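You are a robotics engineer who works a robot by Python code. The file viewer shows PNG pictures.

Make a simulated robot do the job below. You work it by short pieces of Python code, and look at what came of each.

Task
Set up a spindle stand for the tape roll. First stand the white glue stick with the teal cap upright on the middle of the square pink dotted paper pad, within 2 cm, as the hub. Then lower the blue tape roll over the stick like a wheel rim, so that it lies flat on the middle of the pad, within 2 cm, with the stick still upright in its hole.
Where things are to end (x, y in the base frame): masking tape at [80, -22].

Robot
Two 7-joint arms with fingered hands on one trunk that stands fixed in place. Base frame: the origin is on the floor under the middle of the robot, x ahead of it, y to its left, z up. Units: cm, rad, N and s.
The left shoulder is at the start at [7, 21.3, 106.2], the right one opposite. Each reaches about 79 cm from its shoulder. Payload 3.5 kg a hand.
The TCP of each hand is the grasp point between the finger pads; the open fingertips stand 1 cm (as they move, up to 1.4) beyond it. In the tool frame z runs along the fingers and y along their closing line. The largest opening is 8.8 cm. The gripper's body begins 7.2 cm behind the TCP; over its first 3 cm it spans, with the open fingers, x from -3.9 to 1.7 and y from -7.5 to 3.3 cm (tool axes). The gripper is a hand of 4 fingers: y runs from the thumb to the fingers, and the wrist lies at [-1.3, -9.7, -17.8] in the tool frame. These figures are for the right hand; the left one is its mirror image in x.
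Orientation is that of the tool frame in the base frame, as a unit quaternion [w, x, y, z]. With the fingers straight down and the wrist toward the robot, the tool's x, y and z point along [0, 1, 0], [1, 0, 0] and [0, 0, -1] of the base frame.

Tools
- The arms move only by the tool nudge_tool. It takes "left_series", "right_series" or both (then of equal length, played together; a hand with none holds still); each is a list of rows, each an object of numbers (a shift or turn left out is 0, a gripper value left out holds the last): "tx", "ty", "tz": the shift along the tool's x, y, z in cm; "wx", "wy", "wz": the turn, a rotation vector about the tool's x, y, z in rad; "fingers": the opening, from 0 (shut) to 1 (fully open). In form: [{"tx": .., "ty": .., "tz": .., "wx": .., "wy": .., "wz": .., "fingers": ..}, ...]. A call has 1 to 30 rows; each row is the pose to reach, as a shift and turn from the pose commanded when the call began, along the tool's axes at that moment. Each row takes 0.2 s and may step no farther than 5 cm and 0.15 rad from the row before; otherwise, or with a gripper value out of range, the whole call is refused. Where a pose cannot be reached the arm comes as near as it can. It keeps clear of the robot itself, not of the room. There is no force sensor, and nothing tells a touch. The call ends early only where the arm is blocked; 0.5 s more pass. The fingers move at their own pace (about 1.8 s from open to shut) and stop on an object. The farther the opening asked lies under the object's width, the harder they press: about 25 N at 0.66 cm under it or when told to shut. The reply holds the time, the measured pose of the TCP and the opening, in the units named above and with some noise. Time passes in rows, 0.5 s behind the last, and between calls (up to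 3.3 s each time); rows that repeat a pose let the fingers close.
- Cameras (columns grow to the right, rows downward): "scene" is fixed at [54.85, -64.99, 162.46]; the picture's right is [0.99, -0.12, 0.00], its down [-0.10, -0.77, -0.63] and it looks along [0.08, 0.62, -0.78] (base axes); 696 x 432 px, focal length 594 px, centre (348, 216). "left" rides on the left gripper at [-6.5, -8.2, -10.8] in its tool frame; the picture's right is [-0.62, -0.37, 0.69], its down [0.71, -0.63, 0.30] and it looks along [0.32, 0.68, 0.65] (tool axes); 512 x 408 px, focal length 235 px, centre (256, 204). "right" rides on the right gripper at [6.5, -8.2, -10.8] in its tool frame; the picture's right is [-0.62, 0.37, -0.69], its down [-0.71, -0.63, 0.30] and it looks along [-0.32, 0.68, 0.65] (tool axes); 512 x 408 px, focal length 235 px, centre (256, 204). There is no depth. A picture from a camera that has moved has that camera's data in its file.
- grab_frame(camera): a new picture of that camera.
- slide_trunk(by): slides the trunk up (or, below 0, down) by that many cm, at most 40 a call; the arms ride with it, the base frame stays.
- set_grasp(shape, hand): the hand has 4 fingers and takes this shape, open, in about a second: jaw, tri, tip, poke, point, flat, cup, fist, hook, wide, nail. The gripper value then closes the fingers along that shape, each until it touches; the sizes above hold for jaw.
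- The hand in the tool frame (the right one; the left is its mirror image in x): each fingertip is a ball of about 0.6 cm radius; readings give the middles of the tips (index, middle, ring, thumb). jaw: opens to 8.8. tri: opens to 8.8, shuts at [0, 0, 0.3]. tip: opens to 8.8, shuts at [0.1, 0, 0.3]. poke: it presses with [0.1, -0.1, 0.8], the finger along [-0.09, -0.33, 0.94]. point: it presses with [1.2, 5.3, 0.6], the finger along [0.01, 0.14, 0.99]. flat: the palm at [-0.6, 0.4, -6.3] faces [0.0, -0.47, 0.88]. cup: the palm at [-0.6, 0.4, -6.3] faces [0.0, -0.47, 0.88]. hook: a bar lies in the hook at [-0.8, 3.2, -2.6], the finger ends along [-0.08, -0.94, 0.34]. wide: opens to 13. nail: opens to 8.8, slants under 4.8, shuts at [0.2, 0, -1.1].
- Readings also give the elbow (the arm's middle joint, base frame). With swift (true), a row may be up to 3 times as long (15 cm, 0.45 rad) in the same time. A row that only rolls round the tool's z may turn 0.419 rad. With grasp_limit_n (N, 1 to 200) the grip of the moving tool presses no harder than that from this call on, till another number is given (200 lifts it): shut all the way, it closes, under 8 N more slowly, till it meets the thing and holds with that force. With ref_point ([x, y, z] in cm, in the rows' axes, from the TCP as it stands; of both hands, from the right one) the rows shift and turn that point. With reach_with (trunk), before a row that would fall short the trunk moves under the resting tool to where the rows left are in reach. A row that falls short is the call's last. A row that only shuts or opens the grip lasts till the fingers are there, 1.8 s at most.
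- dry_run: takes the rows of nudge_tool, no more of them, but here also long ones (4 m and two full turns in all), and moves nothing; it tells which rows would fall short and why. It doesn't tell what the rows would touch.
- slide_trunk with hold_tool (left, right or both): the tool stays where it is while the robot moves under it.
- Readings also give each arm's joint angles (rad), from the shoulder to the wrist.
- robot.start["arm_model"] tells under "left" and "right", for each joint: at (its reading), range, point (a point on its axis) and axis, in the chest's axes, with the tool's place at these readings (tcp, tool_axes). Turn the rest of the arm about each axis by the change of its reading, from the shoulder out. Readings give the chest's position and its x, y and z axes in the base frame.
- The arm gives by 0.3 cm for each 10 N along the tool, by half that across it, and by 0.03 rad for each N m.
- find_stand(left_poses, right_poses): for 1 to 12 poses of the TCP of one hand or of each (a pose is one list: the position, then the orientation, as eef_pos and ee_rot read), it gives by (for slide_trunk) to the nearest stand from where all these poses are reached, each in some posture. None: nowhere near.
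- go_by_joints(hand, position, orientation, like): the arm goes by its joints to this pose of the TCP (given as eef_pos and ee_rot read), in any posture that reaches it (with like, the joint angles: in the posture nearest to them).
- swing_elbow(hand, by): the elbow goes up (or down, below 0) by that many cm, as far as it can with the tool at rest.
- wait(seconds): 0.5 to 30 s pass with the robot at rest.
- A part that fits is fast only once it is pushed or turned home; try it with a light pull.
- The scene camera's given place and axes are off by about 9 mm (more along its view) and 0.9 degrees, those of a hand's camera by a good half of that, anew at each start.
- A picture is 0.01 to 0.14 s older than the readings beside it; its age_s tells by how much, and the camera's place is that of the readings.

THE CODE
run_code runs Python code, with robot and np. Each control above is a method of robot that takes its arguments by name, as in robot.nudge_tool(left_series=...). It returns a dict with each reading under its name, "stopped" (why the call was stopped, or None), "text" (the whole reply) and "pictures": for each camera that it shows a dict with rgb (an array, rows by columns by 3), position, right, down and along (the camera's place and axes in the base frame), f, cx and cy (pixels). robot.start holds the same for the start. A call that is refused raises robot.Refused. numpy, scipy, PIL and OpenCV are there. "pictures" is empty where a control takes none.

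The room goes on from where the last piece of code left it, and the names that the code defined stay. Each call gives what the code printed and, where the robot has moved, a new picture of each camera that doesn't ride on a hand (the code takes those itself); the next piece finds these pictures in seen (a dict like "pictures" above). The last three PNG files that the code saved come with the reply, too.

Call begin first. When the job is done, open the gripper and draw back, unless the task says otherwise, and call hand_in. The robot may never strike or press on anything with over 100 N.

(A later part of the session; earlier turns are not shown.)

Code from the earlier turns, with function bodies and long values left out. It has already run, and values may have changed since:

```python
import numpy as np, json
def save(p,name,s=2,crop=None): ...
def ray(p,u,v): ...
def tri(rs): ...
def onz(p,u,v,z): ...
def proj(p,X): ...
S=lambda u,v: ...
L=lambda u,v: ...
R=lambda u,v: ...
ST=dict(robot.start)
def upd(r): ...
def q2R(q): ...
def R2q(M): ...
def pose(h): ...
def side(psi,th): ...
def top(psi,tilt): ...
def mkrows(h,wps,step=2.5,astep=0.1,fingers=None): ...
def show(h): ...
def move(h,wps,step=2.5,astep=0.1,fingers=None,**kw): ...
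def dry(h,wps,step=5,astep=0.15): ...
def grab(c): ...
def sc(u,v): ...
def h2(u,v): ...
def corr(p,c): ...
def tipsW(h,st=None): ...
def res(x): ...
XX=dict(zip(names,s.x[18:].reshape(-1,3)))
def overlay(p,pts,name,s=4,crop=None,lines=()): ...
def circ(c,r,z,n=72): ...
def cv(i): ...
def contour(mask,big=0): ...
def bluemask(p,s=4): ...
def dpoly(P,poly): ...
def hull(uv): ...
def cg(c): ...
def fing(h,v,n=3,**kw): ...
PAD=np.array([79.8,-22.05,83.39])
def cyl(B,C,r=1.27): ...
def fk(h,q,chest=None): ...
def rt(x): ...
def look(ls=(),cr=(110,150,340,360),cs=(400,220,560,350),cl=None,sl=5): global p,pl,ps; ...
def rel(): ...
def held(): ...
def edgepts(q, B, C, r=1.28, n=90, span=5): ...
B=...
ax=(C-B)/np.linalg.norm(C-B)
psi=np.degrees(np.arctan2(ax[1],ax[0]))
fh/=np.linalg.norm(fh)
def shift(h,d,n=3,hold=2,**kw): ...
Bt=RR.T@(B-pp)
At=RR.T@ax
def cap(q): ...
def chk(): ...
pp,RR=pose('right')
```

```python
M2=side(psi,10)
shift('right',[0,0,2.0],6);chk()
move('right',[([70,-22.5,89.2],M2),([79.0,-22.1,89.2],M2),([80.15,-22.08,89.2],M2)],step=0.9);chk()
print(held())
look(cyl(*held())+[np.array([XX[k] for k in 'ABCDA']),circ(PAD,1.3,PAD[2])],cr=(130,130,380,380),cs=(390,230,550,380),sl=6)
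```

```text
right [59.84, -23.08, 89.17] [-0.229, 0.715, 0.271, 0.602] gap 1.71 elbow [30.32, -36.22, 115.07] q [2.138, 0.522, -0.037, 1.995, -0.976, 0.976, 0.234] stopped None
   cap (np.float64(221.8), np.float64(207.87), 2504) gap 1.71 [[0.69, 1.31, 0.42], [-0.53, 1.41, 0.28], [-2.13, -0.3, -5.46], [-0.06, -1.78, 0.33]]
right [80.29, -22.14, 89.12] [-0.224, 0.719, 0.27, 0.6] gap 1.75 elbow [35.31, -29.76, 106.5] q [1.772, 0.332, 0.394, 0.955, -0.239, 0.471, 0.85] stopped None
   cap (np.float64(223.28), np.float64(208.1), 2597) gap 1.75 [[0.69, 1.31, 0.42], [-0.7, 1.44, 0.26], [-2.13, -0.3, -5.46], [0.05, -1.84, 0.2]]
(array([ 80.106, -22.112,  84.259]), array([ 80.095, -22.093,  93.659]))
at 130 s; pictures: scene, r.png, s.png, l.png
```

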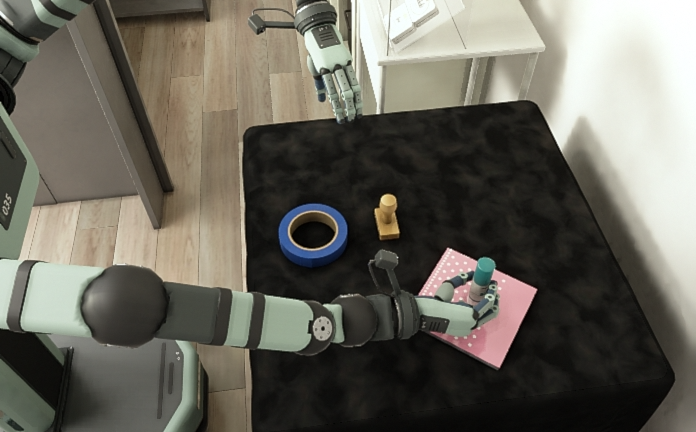

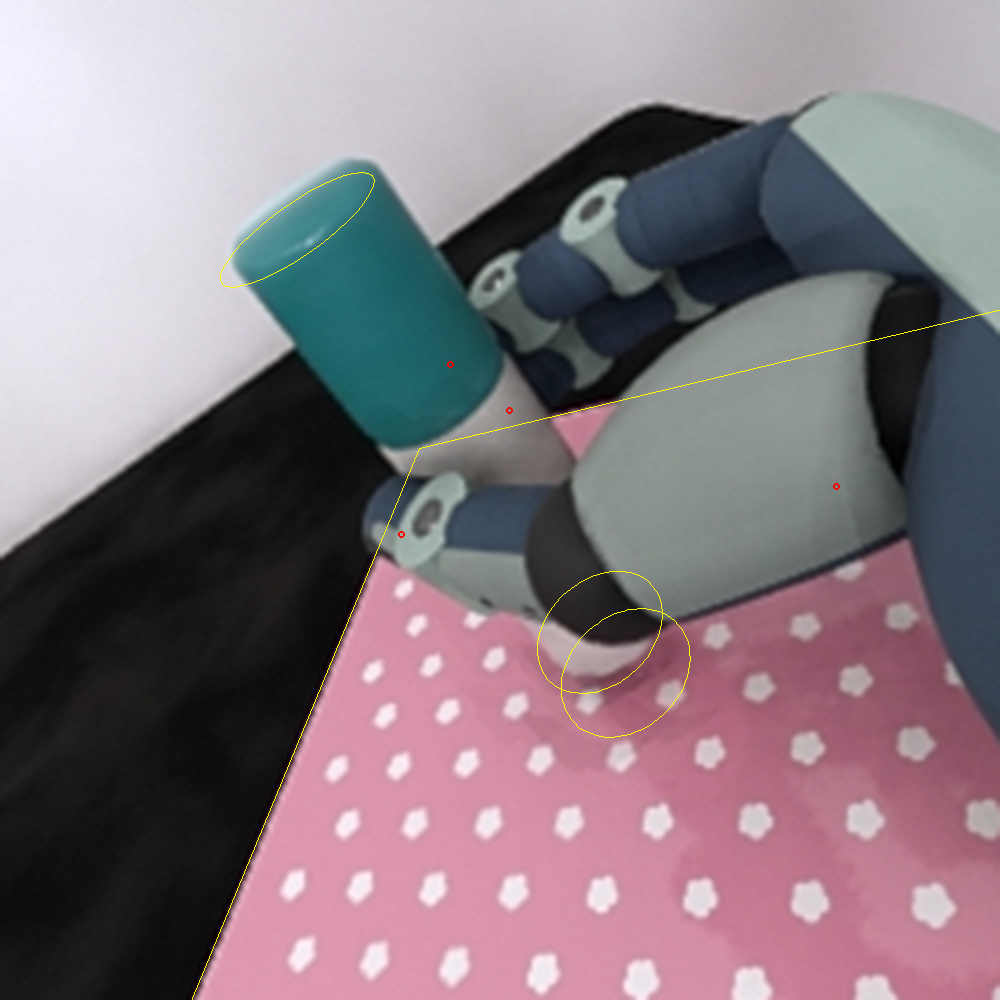

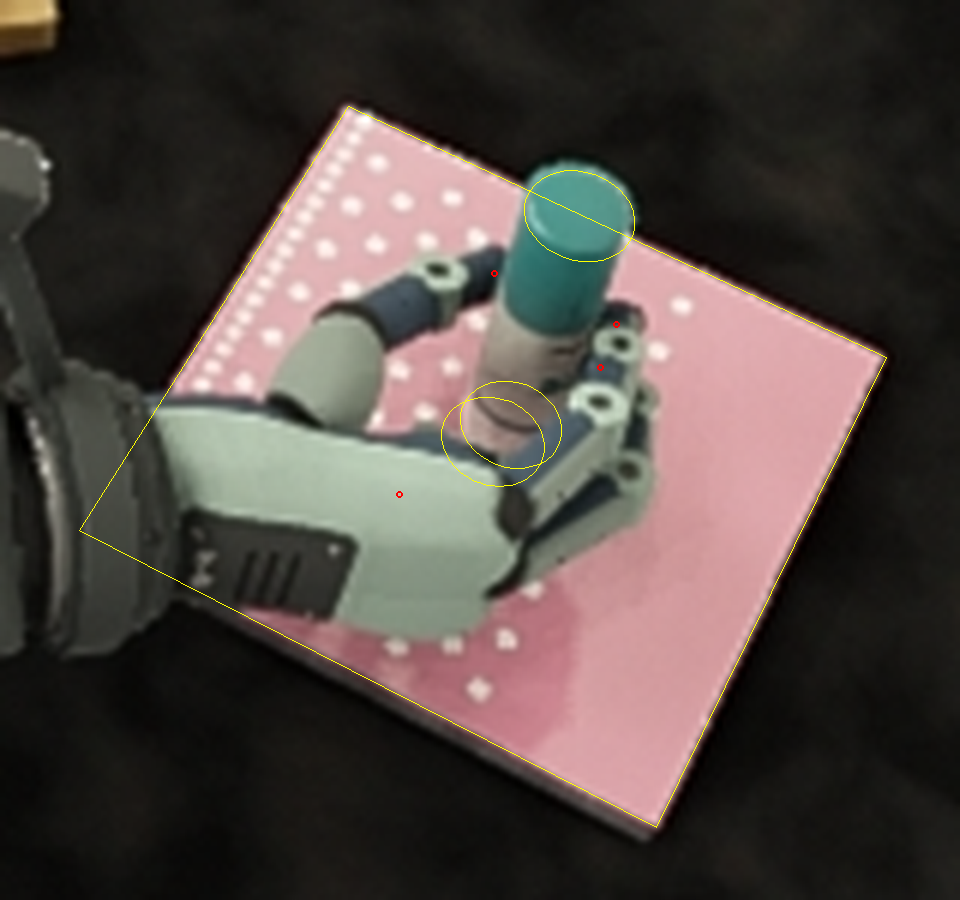

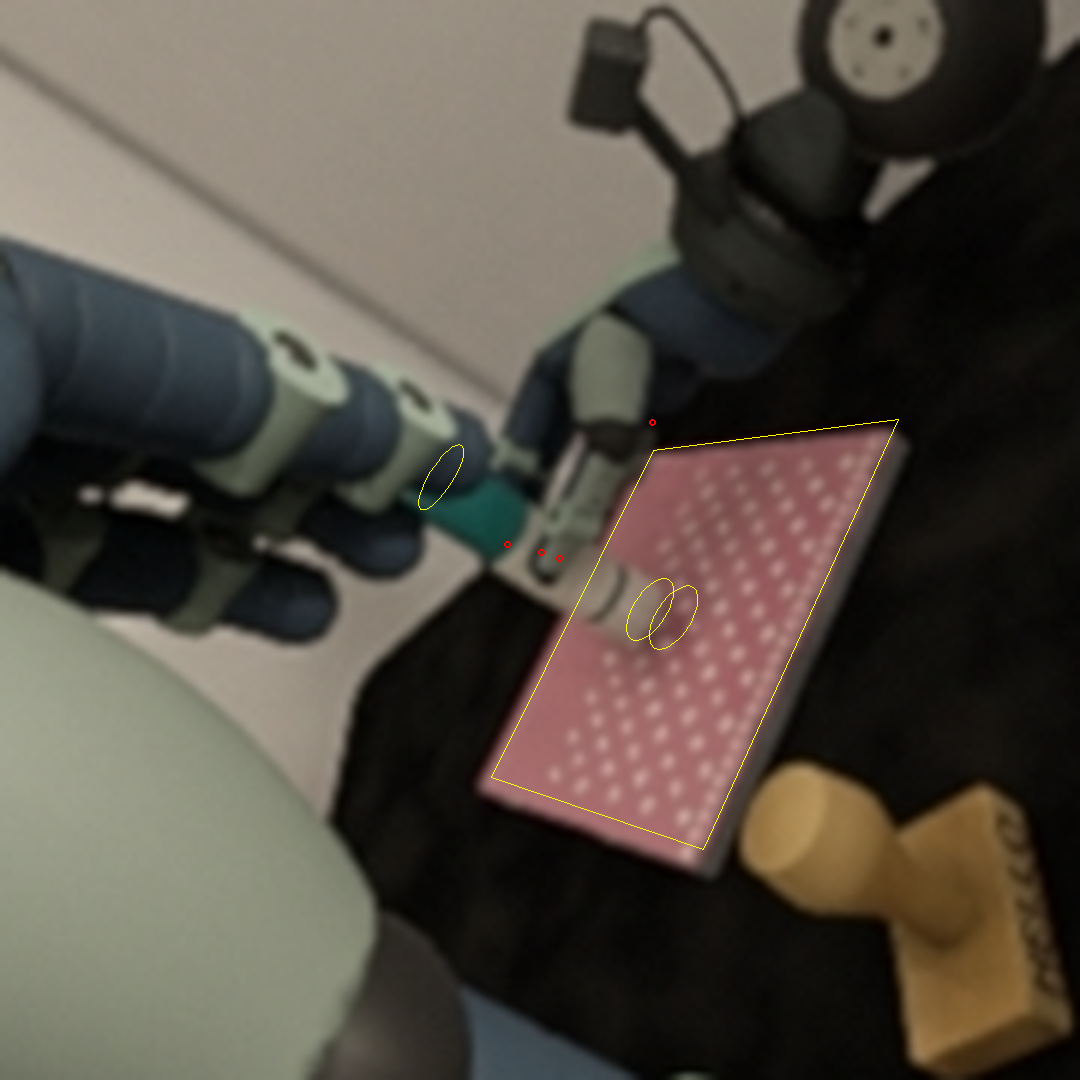

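```python
c0=cap(grab('right'))
shift('right',[0,0,-0.55],4,hold=1);chk()
for i in range(5):
    shift('right',[0,0,-0.15],2,hold=1);c=cap(grab('right'));print(c,held()[0],ST['right_fingertips'])
    if ST['right_finger_gap']<1.5 or c is None or c[1]<c0[1]-1.2 or ST['right_eef_pos'][2]<88.05: break
look(cyl(*held())+[np.array([XX[k] for k in 'ABCDA'])],cr=(130,130,380,380),cs=(390,230,550,380),sl=6)
```

```text
right [80.24, -22.24, 88.6] [-0.224, 0.719, 0.27, 0.6] gap 1.74 elbow [35.75, -29.72, 106.17] q [1.756, 0.33, 0.393, 0.946, -0.248, 0.476, 0.85] stopped None
   cap (np.float64(222.39), np.float64(210.76), 2666) gap 1.74 [[0.77, 1.21, 0.4], [-0.7, 1.44, 0.26], [-2.13, -0.3, -5.46], [-0.14, -1.84, 0.33]]
right [80.37, -22.24, 88.38] [-0.224, 0.719, 0.27, 0.6] gap 1.8 elbow [35.6, -29.54, 105.98] q [1.749, 0.328, 0.393, 0.939, -0.25, 0.476, 0.85] stopped None
(np.float64(222.86), np.float64(209.57), 2657) [ 80.186 -22.212  83.519] [[0.77, 1.21, 0.4], [-0.7, 1.44, 0.26], [-2.13, -0.3, -5.46], [0.01, -1.78, 0.19]]
right [80.32, -22.22, 88.21] [-0.224, 0.719, 0.27, 0.6] gap 1.85 elbow [35.33, -29.57, 105.56] q [1.742, 0.326, 0.393, 0.929, -0.25, 0.473, 0.852] stopped None
(np.float64(223.06), np.float64(207.97), 2638) [ 80.136 -22.192  83.349] [[0.87, 1.31, 0.4], [-0.7, 1.44, 0.26], [-2.13, -0.3, -5.46], [0.14, -1.77, 0.14]]
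right [80.16, -22.26, 88.15] [-0.225, 0.717, 0.27, 0.602] gap 1.85 elbow [35.33, -29.57, 105.56] q [1.742, 0.326, 0.393, 0.932, -0.253, 0.478, 0.85] stopped None
(np.float64(222.9), np.float64(206.99), 2636) [ 79.999 -22.215  83.289] [[0.87, 1.31, 0.4], [-0.7, 1.44, 0.26], [-2.13, -0.3, -5.46], [0.14, -1.77, 0.14]]
right [80.16, -22.28, 88.11] [-0.225, 0.717, 0.271, 0.602] gap 1.81 elbow [35.71, -29.76, 105.4] q [1.737, 0.325, 0.393, 0.927, -0.253, 0.476, 0.85] stopped None
(np.float64(222.22), np.float64(206.49), 2647) [ 80.001 -22.242  83.249] [[0.87, 1.31, 0.4], [-0.7, 1.44, 0.26], [-2.13, -0.3, -5.46], [0.14, -1.77, 0.14]]
at 135 s; pictures: scene, r.png, s.png, l.png
```

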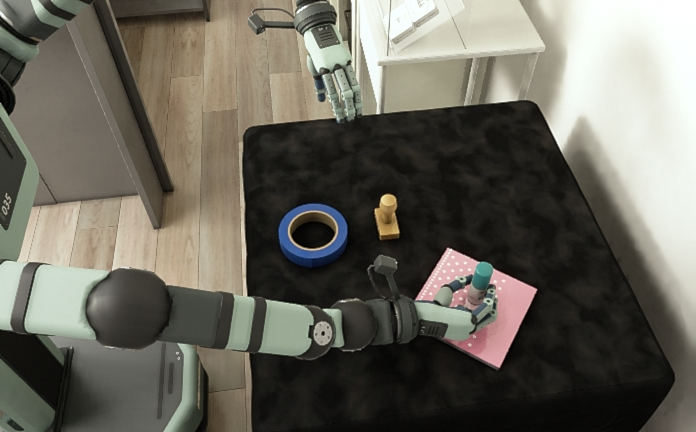

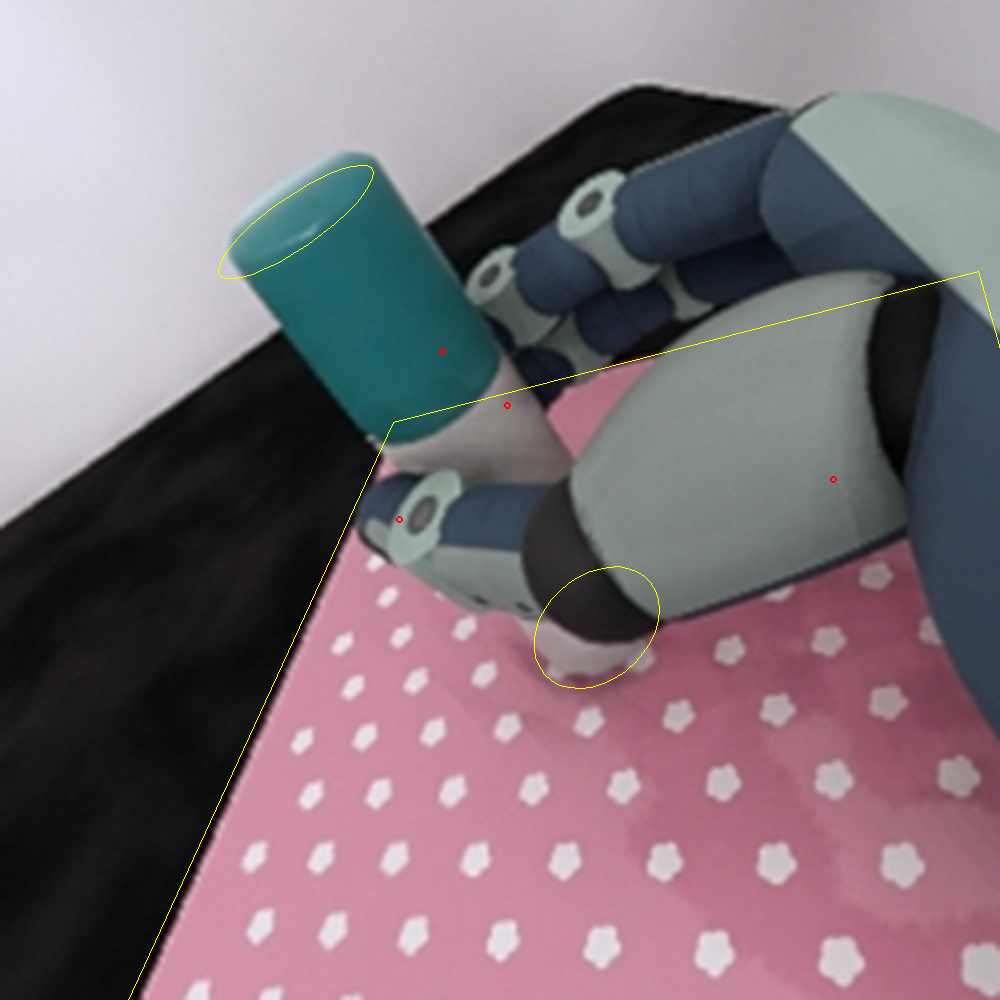

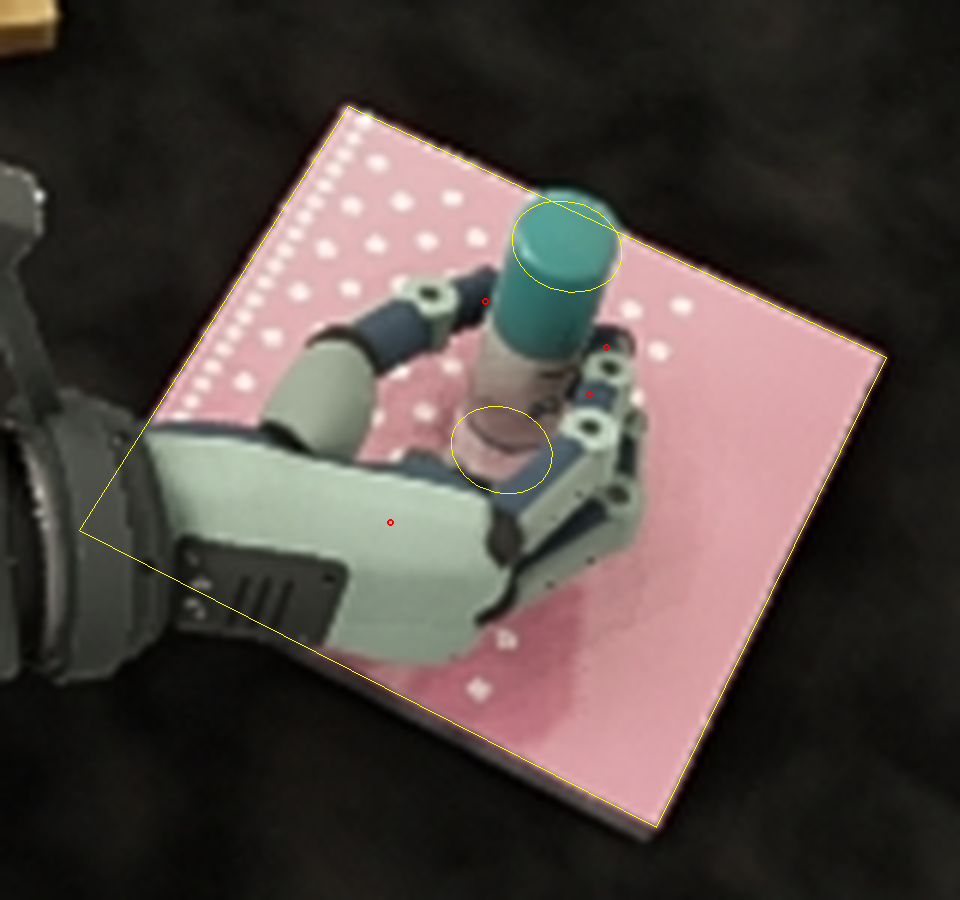

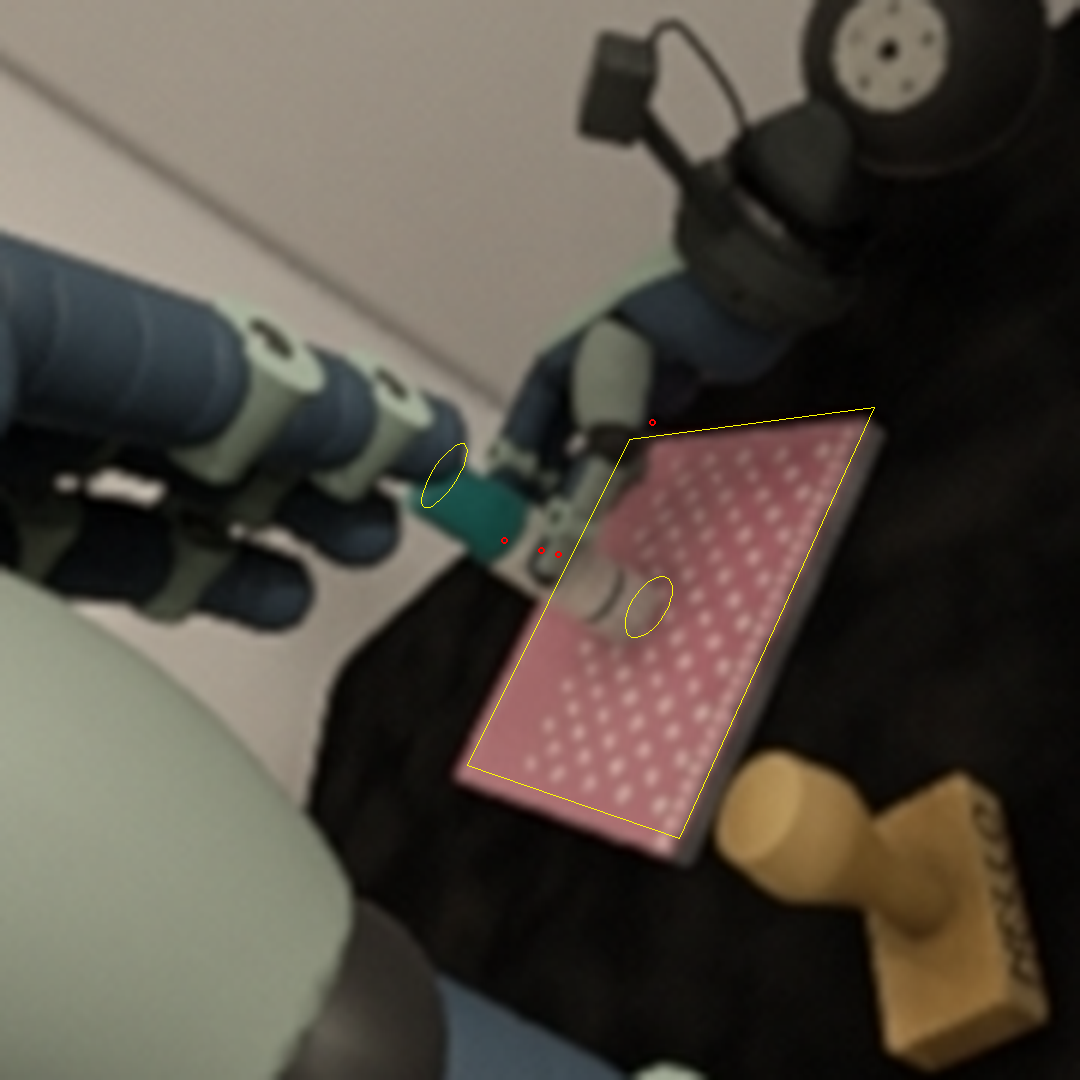

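```python
shift('right',[0,0,0.15],2,hold=0)
upd(robot.nudge_tool(right_series=[{'fingers':v} for v in (0.22,0.26,0.3,0.34,0.38,0.42,0.5,0.6,0.7,0.75,0.75)]));show('right')
look([np.array([XX[k] for k in 'ABCDA'])],cr=(130,130,380,380),cs=(390,230,550,380),sl=6)
```

```text
right [80.12, -22.3, 88.16] [-0.225, 0.717, 0.271, 0.602] gap 1.85 elbow [35.71, -29.76, 105.4] q [1.74, 0.326, 0.393, 0.93, -0.255, 0.478, 0.85] stopped None
right [80.23, -22.34, 88.09] [-0.224, 0.718, 0.27, 0.601] gap 6.77 elbow [35.01, -29.73, 105.58] q [1.744, 0.328, 0.391, 0.939, -0.255, 0.48, 0.848] stopped None
at 141 s; pictures: scene, r.png, s.png, l.png
```

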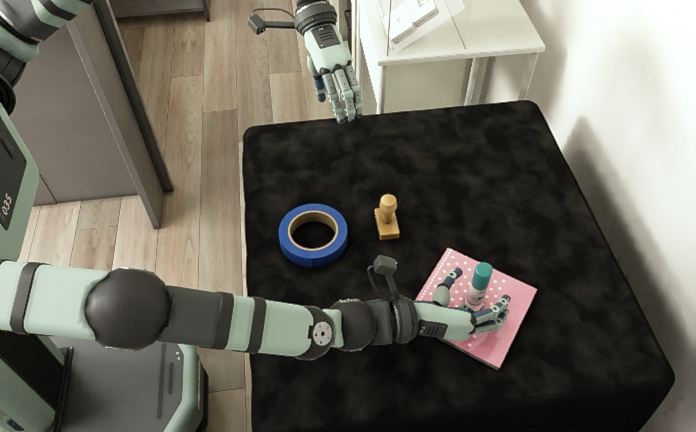

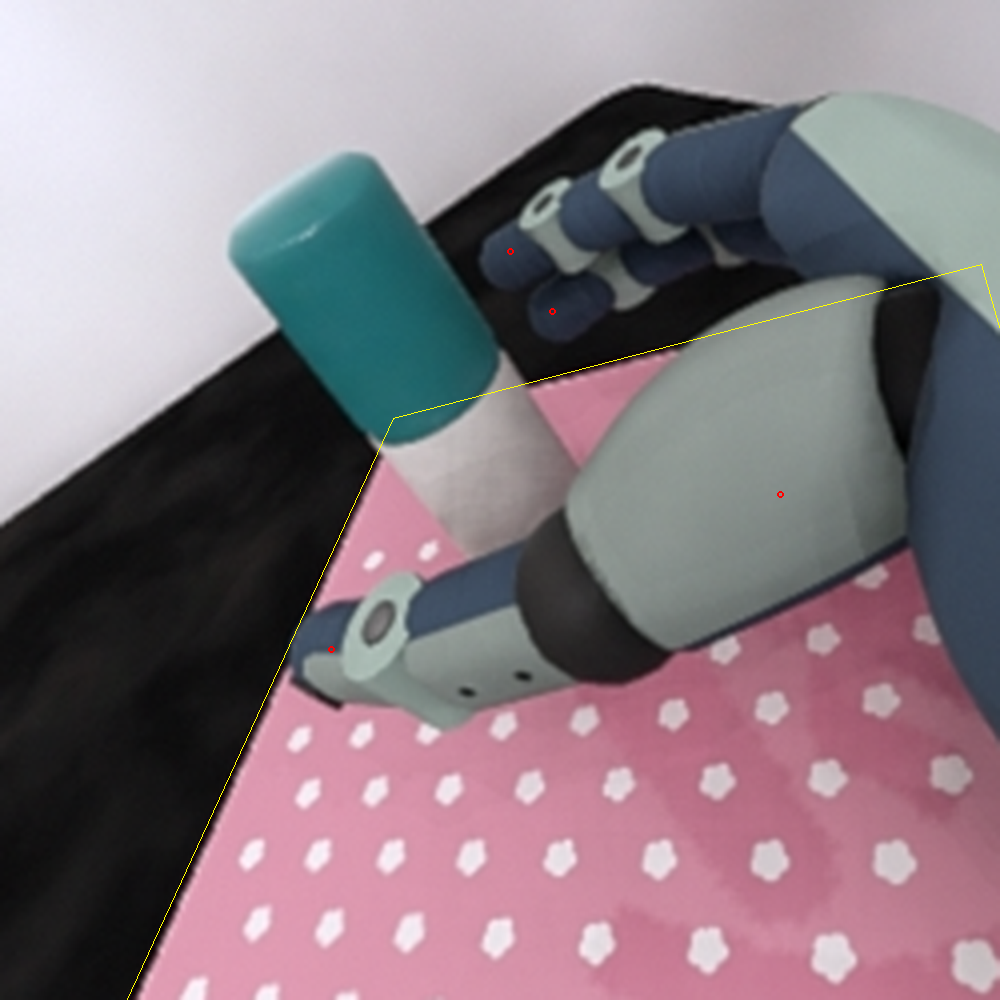

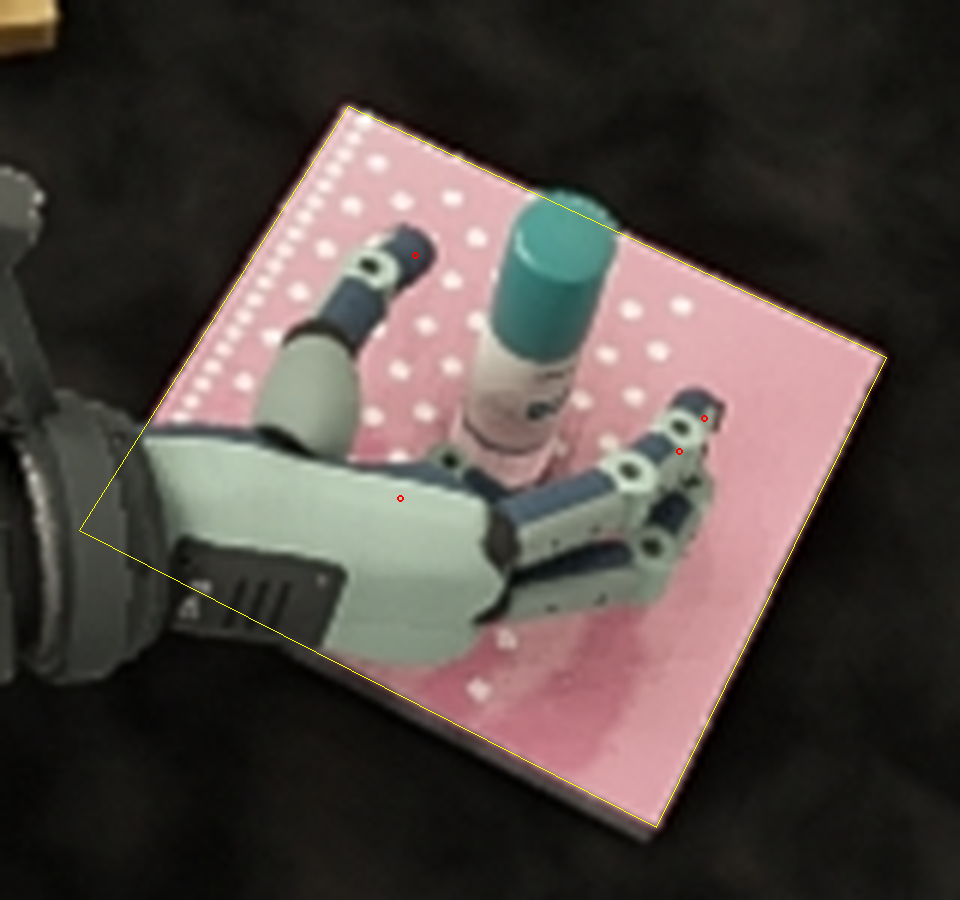

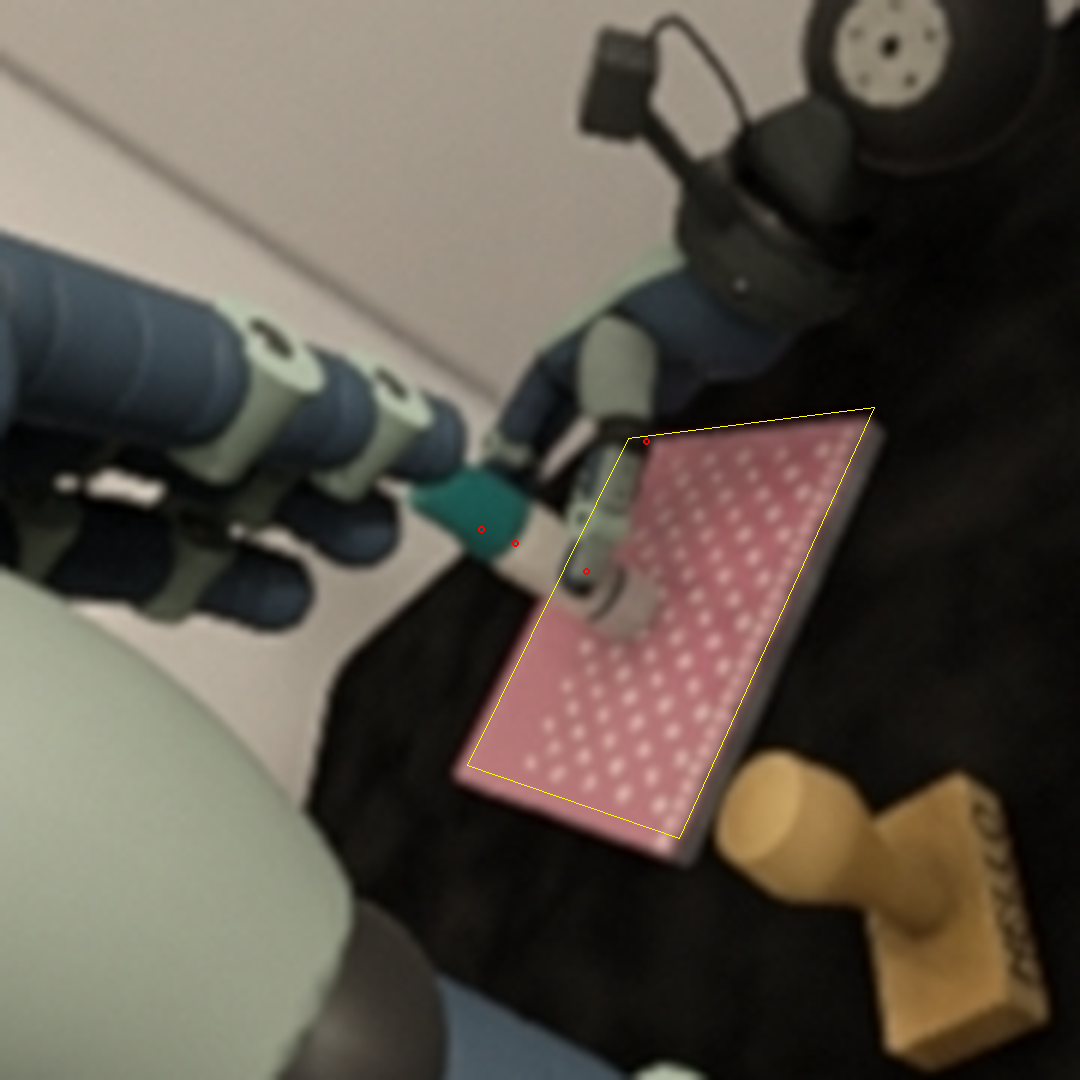

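```python
pp,RR=pose('right')
move('right',[(pp-6*fh+[0,0,1.5],RR),(pp-9*fh+[0,0,5],RR)],step=1)
pa=cg('right')
move('right',[([62,-24,101],side(45,40))])
pb=cg('right')
move('left',[([68,10,102],top(-55,20))])
ps=cg('scene');pl=cg('left')
SP=np.array([80.05,-22.1]);ls=[circ(SP,1.3,83.45),circ(SP,1.3,92.95),np.array([XX[k] for k in 'ABCDA']),np.array([XX['A'],XX['C']]),np.array([XX['B'],XX['D']])]
overlay(pa,[],'r.png',4,(100,130,350,330),ls);overlay(ps,[],'s.png',6,(390,230,550,380),ls);c=proj(pl,[80,-22,87]).astype(int);overlay(pl,[],'l.png',6,(c[0]-70,c[1]-70,c[0]+90,c[1]+90),ls)
```

```text
right [73.59, -28.24, 92.92] [-0.224, 0.718, 0.27, 0.601] gap 6.78 elbow [30.82, -35.65, 113.27] q [2.063, 0.55, 0.23, 1.395, -0.396, 0.555, 0.696] stopped None
right [62.14, -24.17, 101.29] [-0.166, 0.837, 0.346, 0.39] gap 6.78 elbow [20.36, -31.74, 127.46] q [2.749, 0.375, 0.113, 1.892, 0.159, 0.178, 0.775] stopped None
left [67.91, 10.17, 101.75] [0.168, 0.94, 0.294, 0.049] gap 8.75 elbow [31.46, 30.48, 117.54] q [2.176, 0.382, 0.648, 1.009, -0.143, -0.738, -0.941] stopped None
at 147 s; pictures: scene, r.png, s.png, l.png
```

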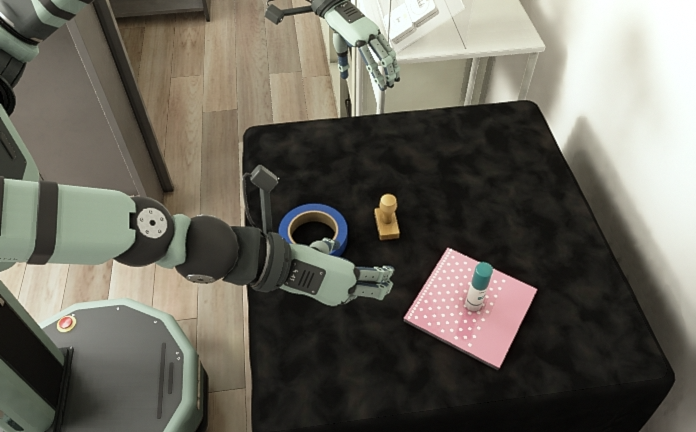

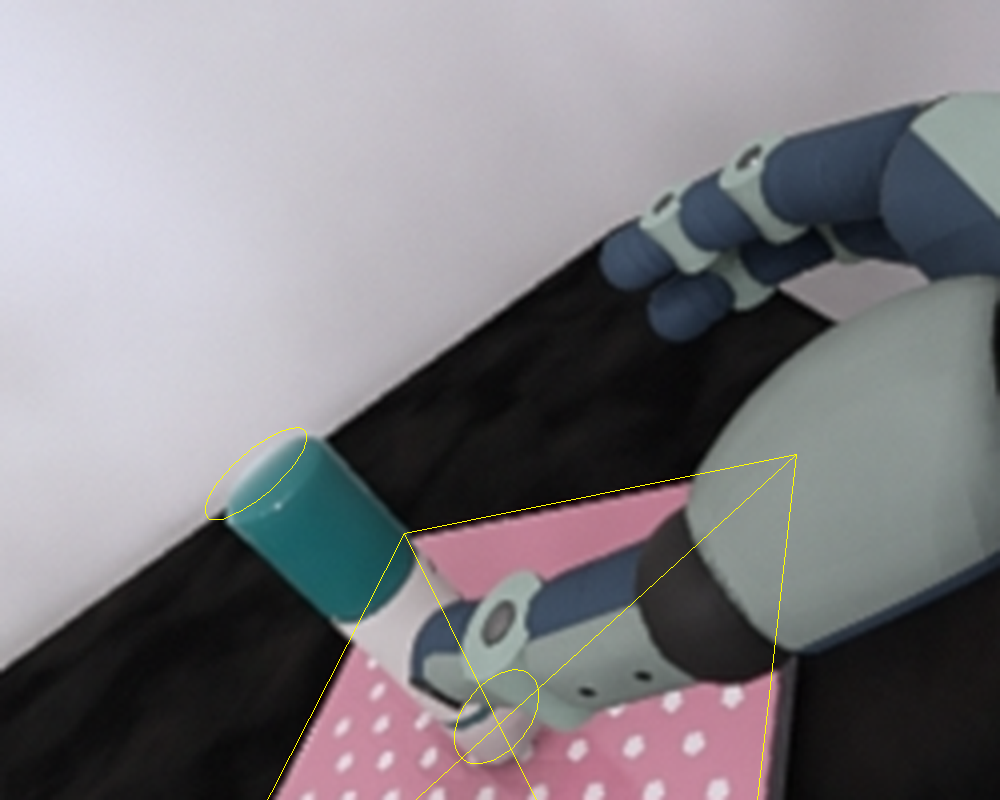

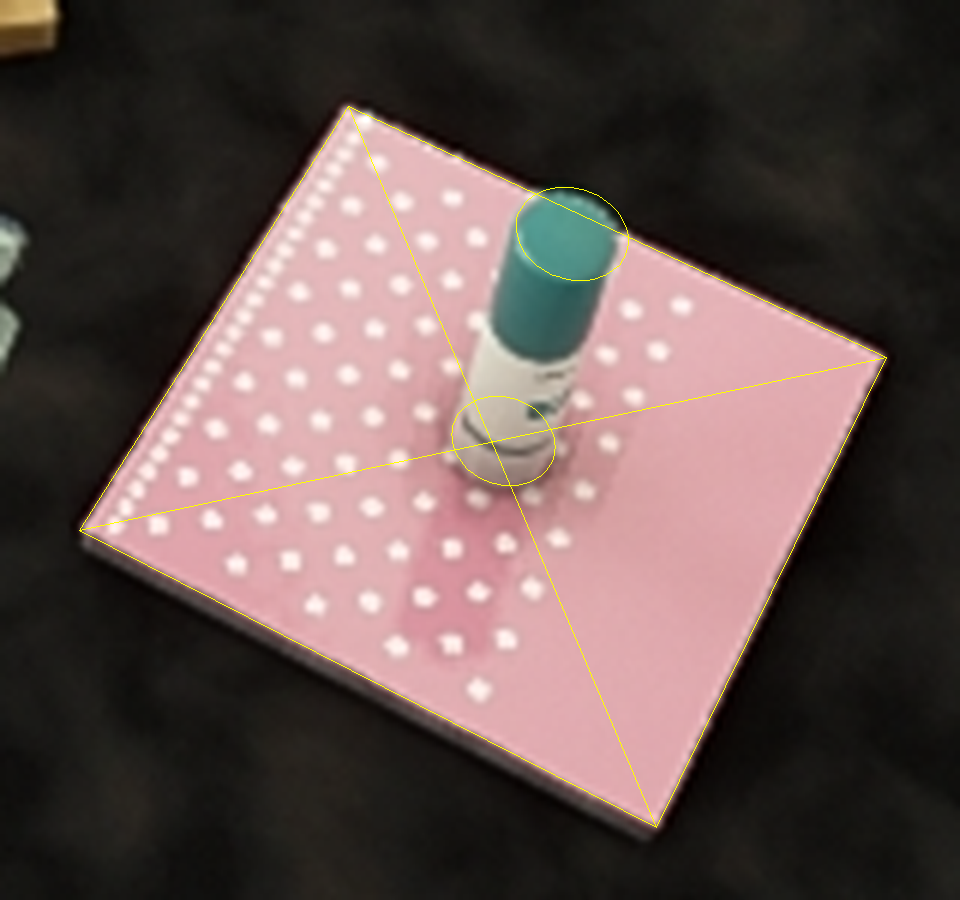

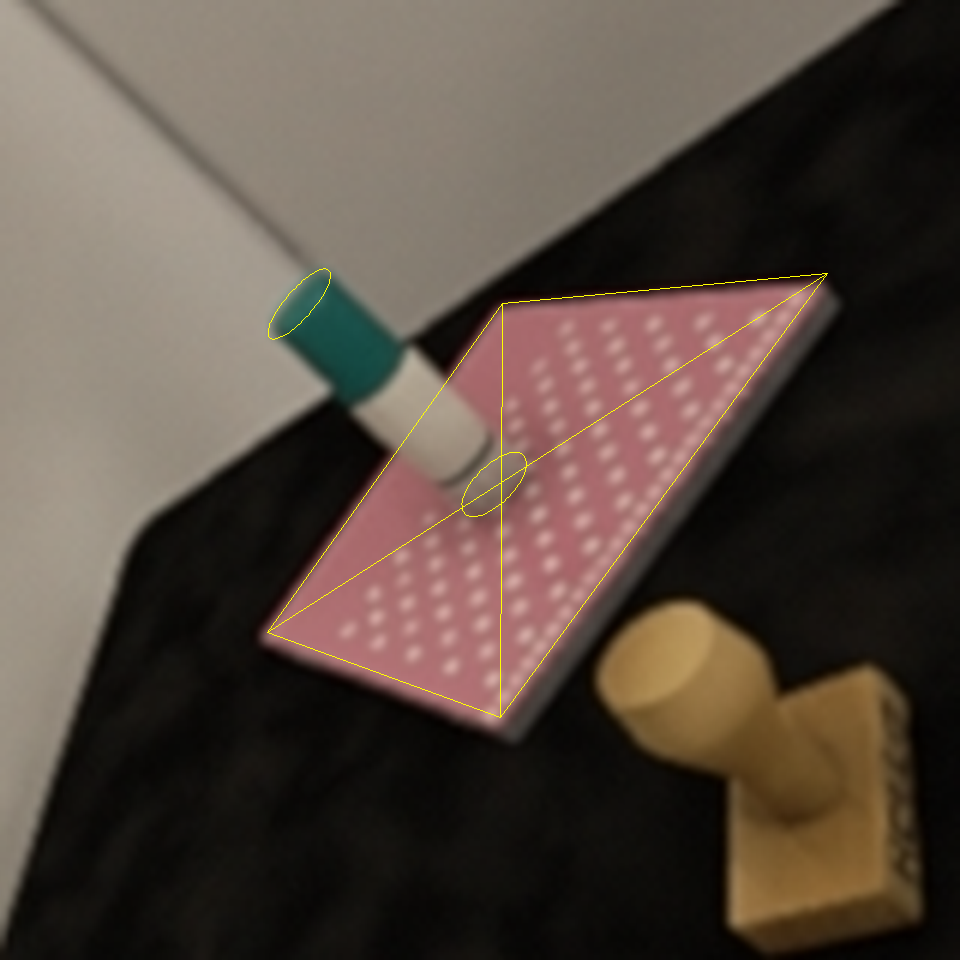

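```python
move('right',[([60,-20,100],side(65,70)),([60,-18,97],top(0,15))],fingers=0.2)
move('left',[([66,10,98],top(-70,30))])
def profile(name):
    pp,RR=pose('right');q=cg('left');print('cam in tool',RR.T@(q['position']-pp),ST['right_fingertips'],ST['right_finger_gap'])
    gl=[pp+np.array([[0,y,-9],[0,y,1]])@RR.T for y in range(-4,6)]+[pp+np.array([[0,-4,z],[0,5,z]])@RR.T for z in range(-9,2,1)]
    c=proj(q,pp+RR@[0,0,-4]).astype(int);overlay(q,list(tipsW('right')),name,8,(c[0]-65,c[1]-65,c[0]+65,c[1]+65),gl)
fing('right',0.2,2);profile('a.png')
upd(robot.set_grasp(shape='tip',hand='right'));fing('right',0.2,8);profile('b.png')
```

```text
right [59.71, -18.07, 96.86] [0.095, 0.7, 0.702, 0.09] gap 1.62 elbow [21.56, -20.73, 129.39] q [2.726, -0.005, 0.077, 1.883, 0.079, 0.066, 0.023] stopped None
left [66.24, 9.54, 97.89] [0.255, 0.951, 0.169, 0.045] gap 8.75 elbow [32.97, 32.77, 112.08] q [1.962, 0.476, 0.777, 0.958, -0.4, -0.852, -1.072] stopped None
right [59.77, -18.08, 96.97] [0.094, 0.701, 0.701, 0.09] gap 1.62 elbow [21.56, -20.73, 129.39] q [2.726, -0.005, 0.079, 1.881, 0.079, 0.065, 0.026] stopped None
[[0.63, 1.49, 0.4], [-0.64, 1.54, 0.35], [-2.09, -0.6, -4.71], [0.01, -1.5, 0.35]]
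cam in tool [37.059 -2.11  -6.932] [[0.63, 1.49, 0.4], [-0.64, 1.54, 0.35], [-2.09, -0.6, -4.71], [0.01, -1.5, 0.35]] 1.62
right [59.77, -18.08, 96.97] [0.095, 0.701, 0.701, 0.089] gap 1.83 elbow [21.56, -20.73, 129.39] q [2.726, -0.005, 0.079, 1.881, 0.079, 0.065, 0.026] stopped None
[[0.07, 1.36, 0.31], [-0.71, -0.31, -3.87], [-2.13, -0.51, -4.61], [-0.03, -1.53, 0.25]]
cam in tool [37.04  -2.097 -7.036] [[0.07, 1.36, 0.31], [-0.71, -0.31, -3.87], [-2.13, -0.51, -4.61], [-0.03, -1.53, 0.25]] 1.83
at 157 s; pictures: scene, a.png, b.png
```

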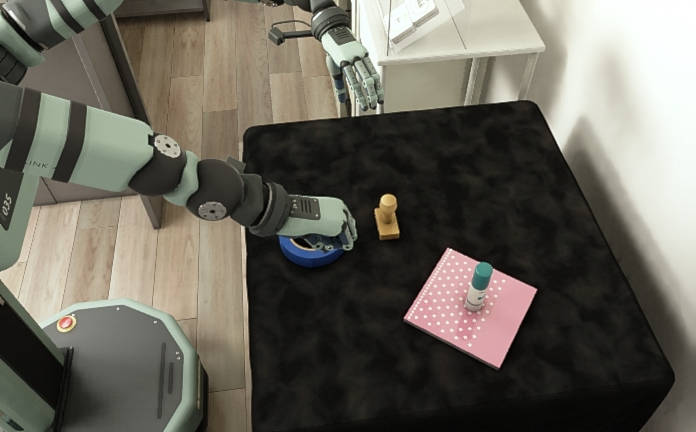

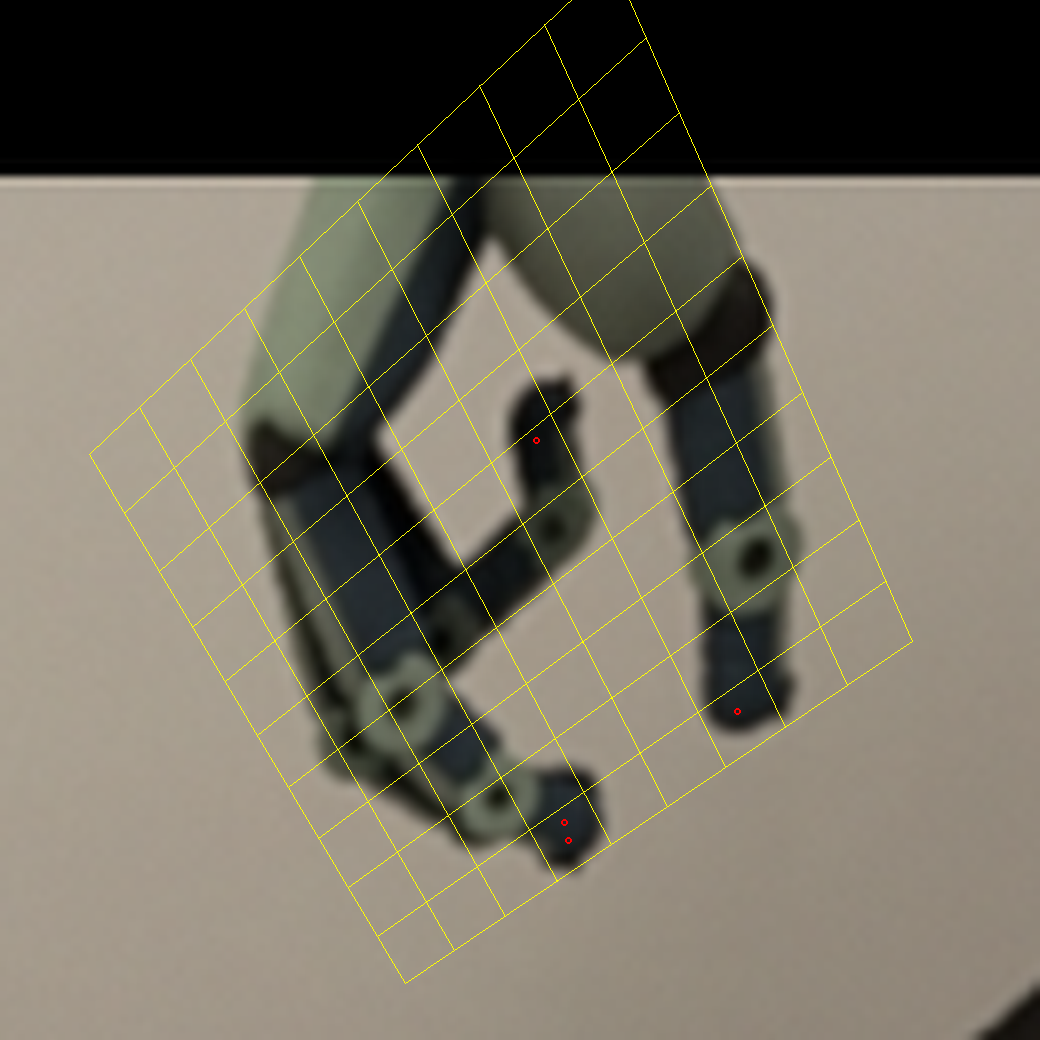

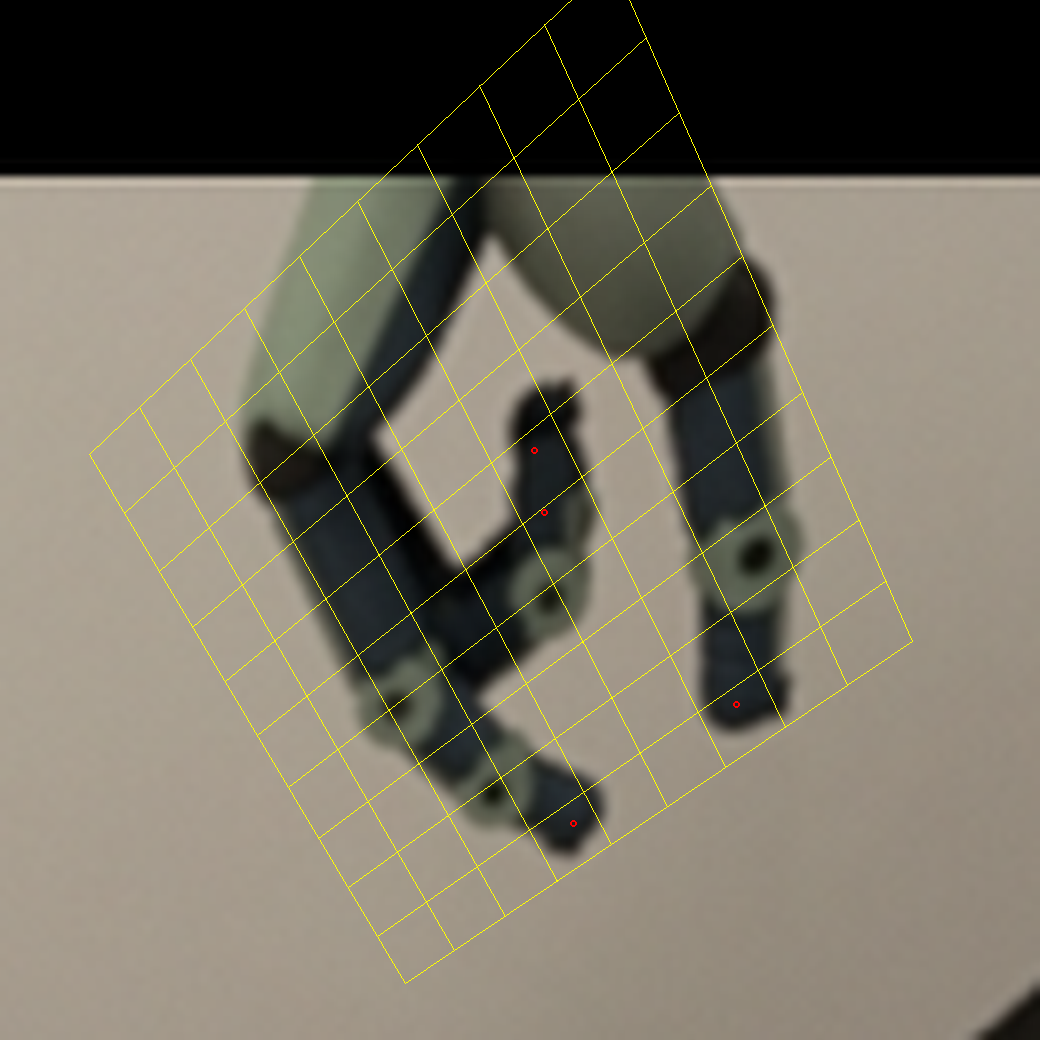

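```python
upd(robot.set_grasp(shape='tri',hand='right'))
TC=np.array([57.05,-5.8,0]);psiT=12;fT=np.array([np.cos(np.radians(psiT)),np.sin(np.radians(psiT)),0]);MT=top(psiT,17)
G=TC-4.8*fT;G[2]=84.0
dry('right',[(G+[0,0,10],MT),(G,MT),(G+[0,0,13],MT),([62,-20,97],top(0,17)),([74.4,-22,97],top(0,17)),([74.4,-22,84.9],top(0,17))],step=8)
move('right',[(G+[0,0,10],MT)],fingers=0.42);pa=cg('right')
move('right',[(G+[0,0,4],MT)],step=1);upd(robot.wait(seconds=0.5));pb=cg('right');pl=cg('left');ps=cg('scene')
def tapels(c,z0=82.5,h=2.4,ro=5.75,ri=3.88): return [circ(c,ro,z0+h),circ(c,ro,z0),circ(c,ri,z0+h),circ(c,ri,z0)]
ls=tapels(TC)
overlay(pb,list(tipsW('right')),'r.png',3,(40,100,400,408),ls);overlay(ps,list(tipsW('right')),'s.png',7,(240,160,380,290),ls);overlay(pl,list(tipsW('right')),'l.png',4,(290,30,512,280),ls)
```

```text
every row is in reach
right fingertips at the last pose, as now bent (base frame): [[79.2, -21.2, 86.0], [79.2, -22.7, 86.0], [72.6, -24.0, 89.1], [69.7, -21.9, 83.3]]
right [52.59, -6.79, 93.86] [0.093, 0.622, 0.769, 0.115] gap 3.52 elbow [19.54, -16.85, 129.87] q [2.803, -0.122, 0.312, 2.142, 0.101, 0.302, 0.108] stopped None
right [52.05, -6.86, 88.08] [0.094, 0.622, 0.769, 0.115] gap 3.52 elbow [22.99, -15.62, 127.77] q [2.653, -0.171, 0.3, 2.176, 0.12, 0.49, 0.138] stopped None
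at 163 s; pictures: scene, r.png, s.png, l.png
```

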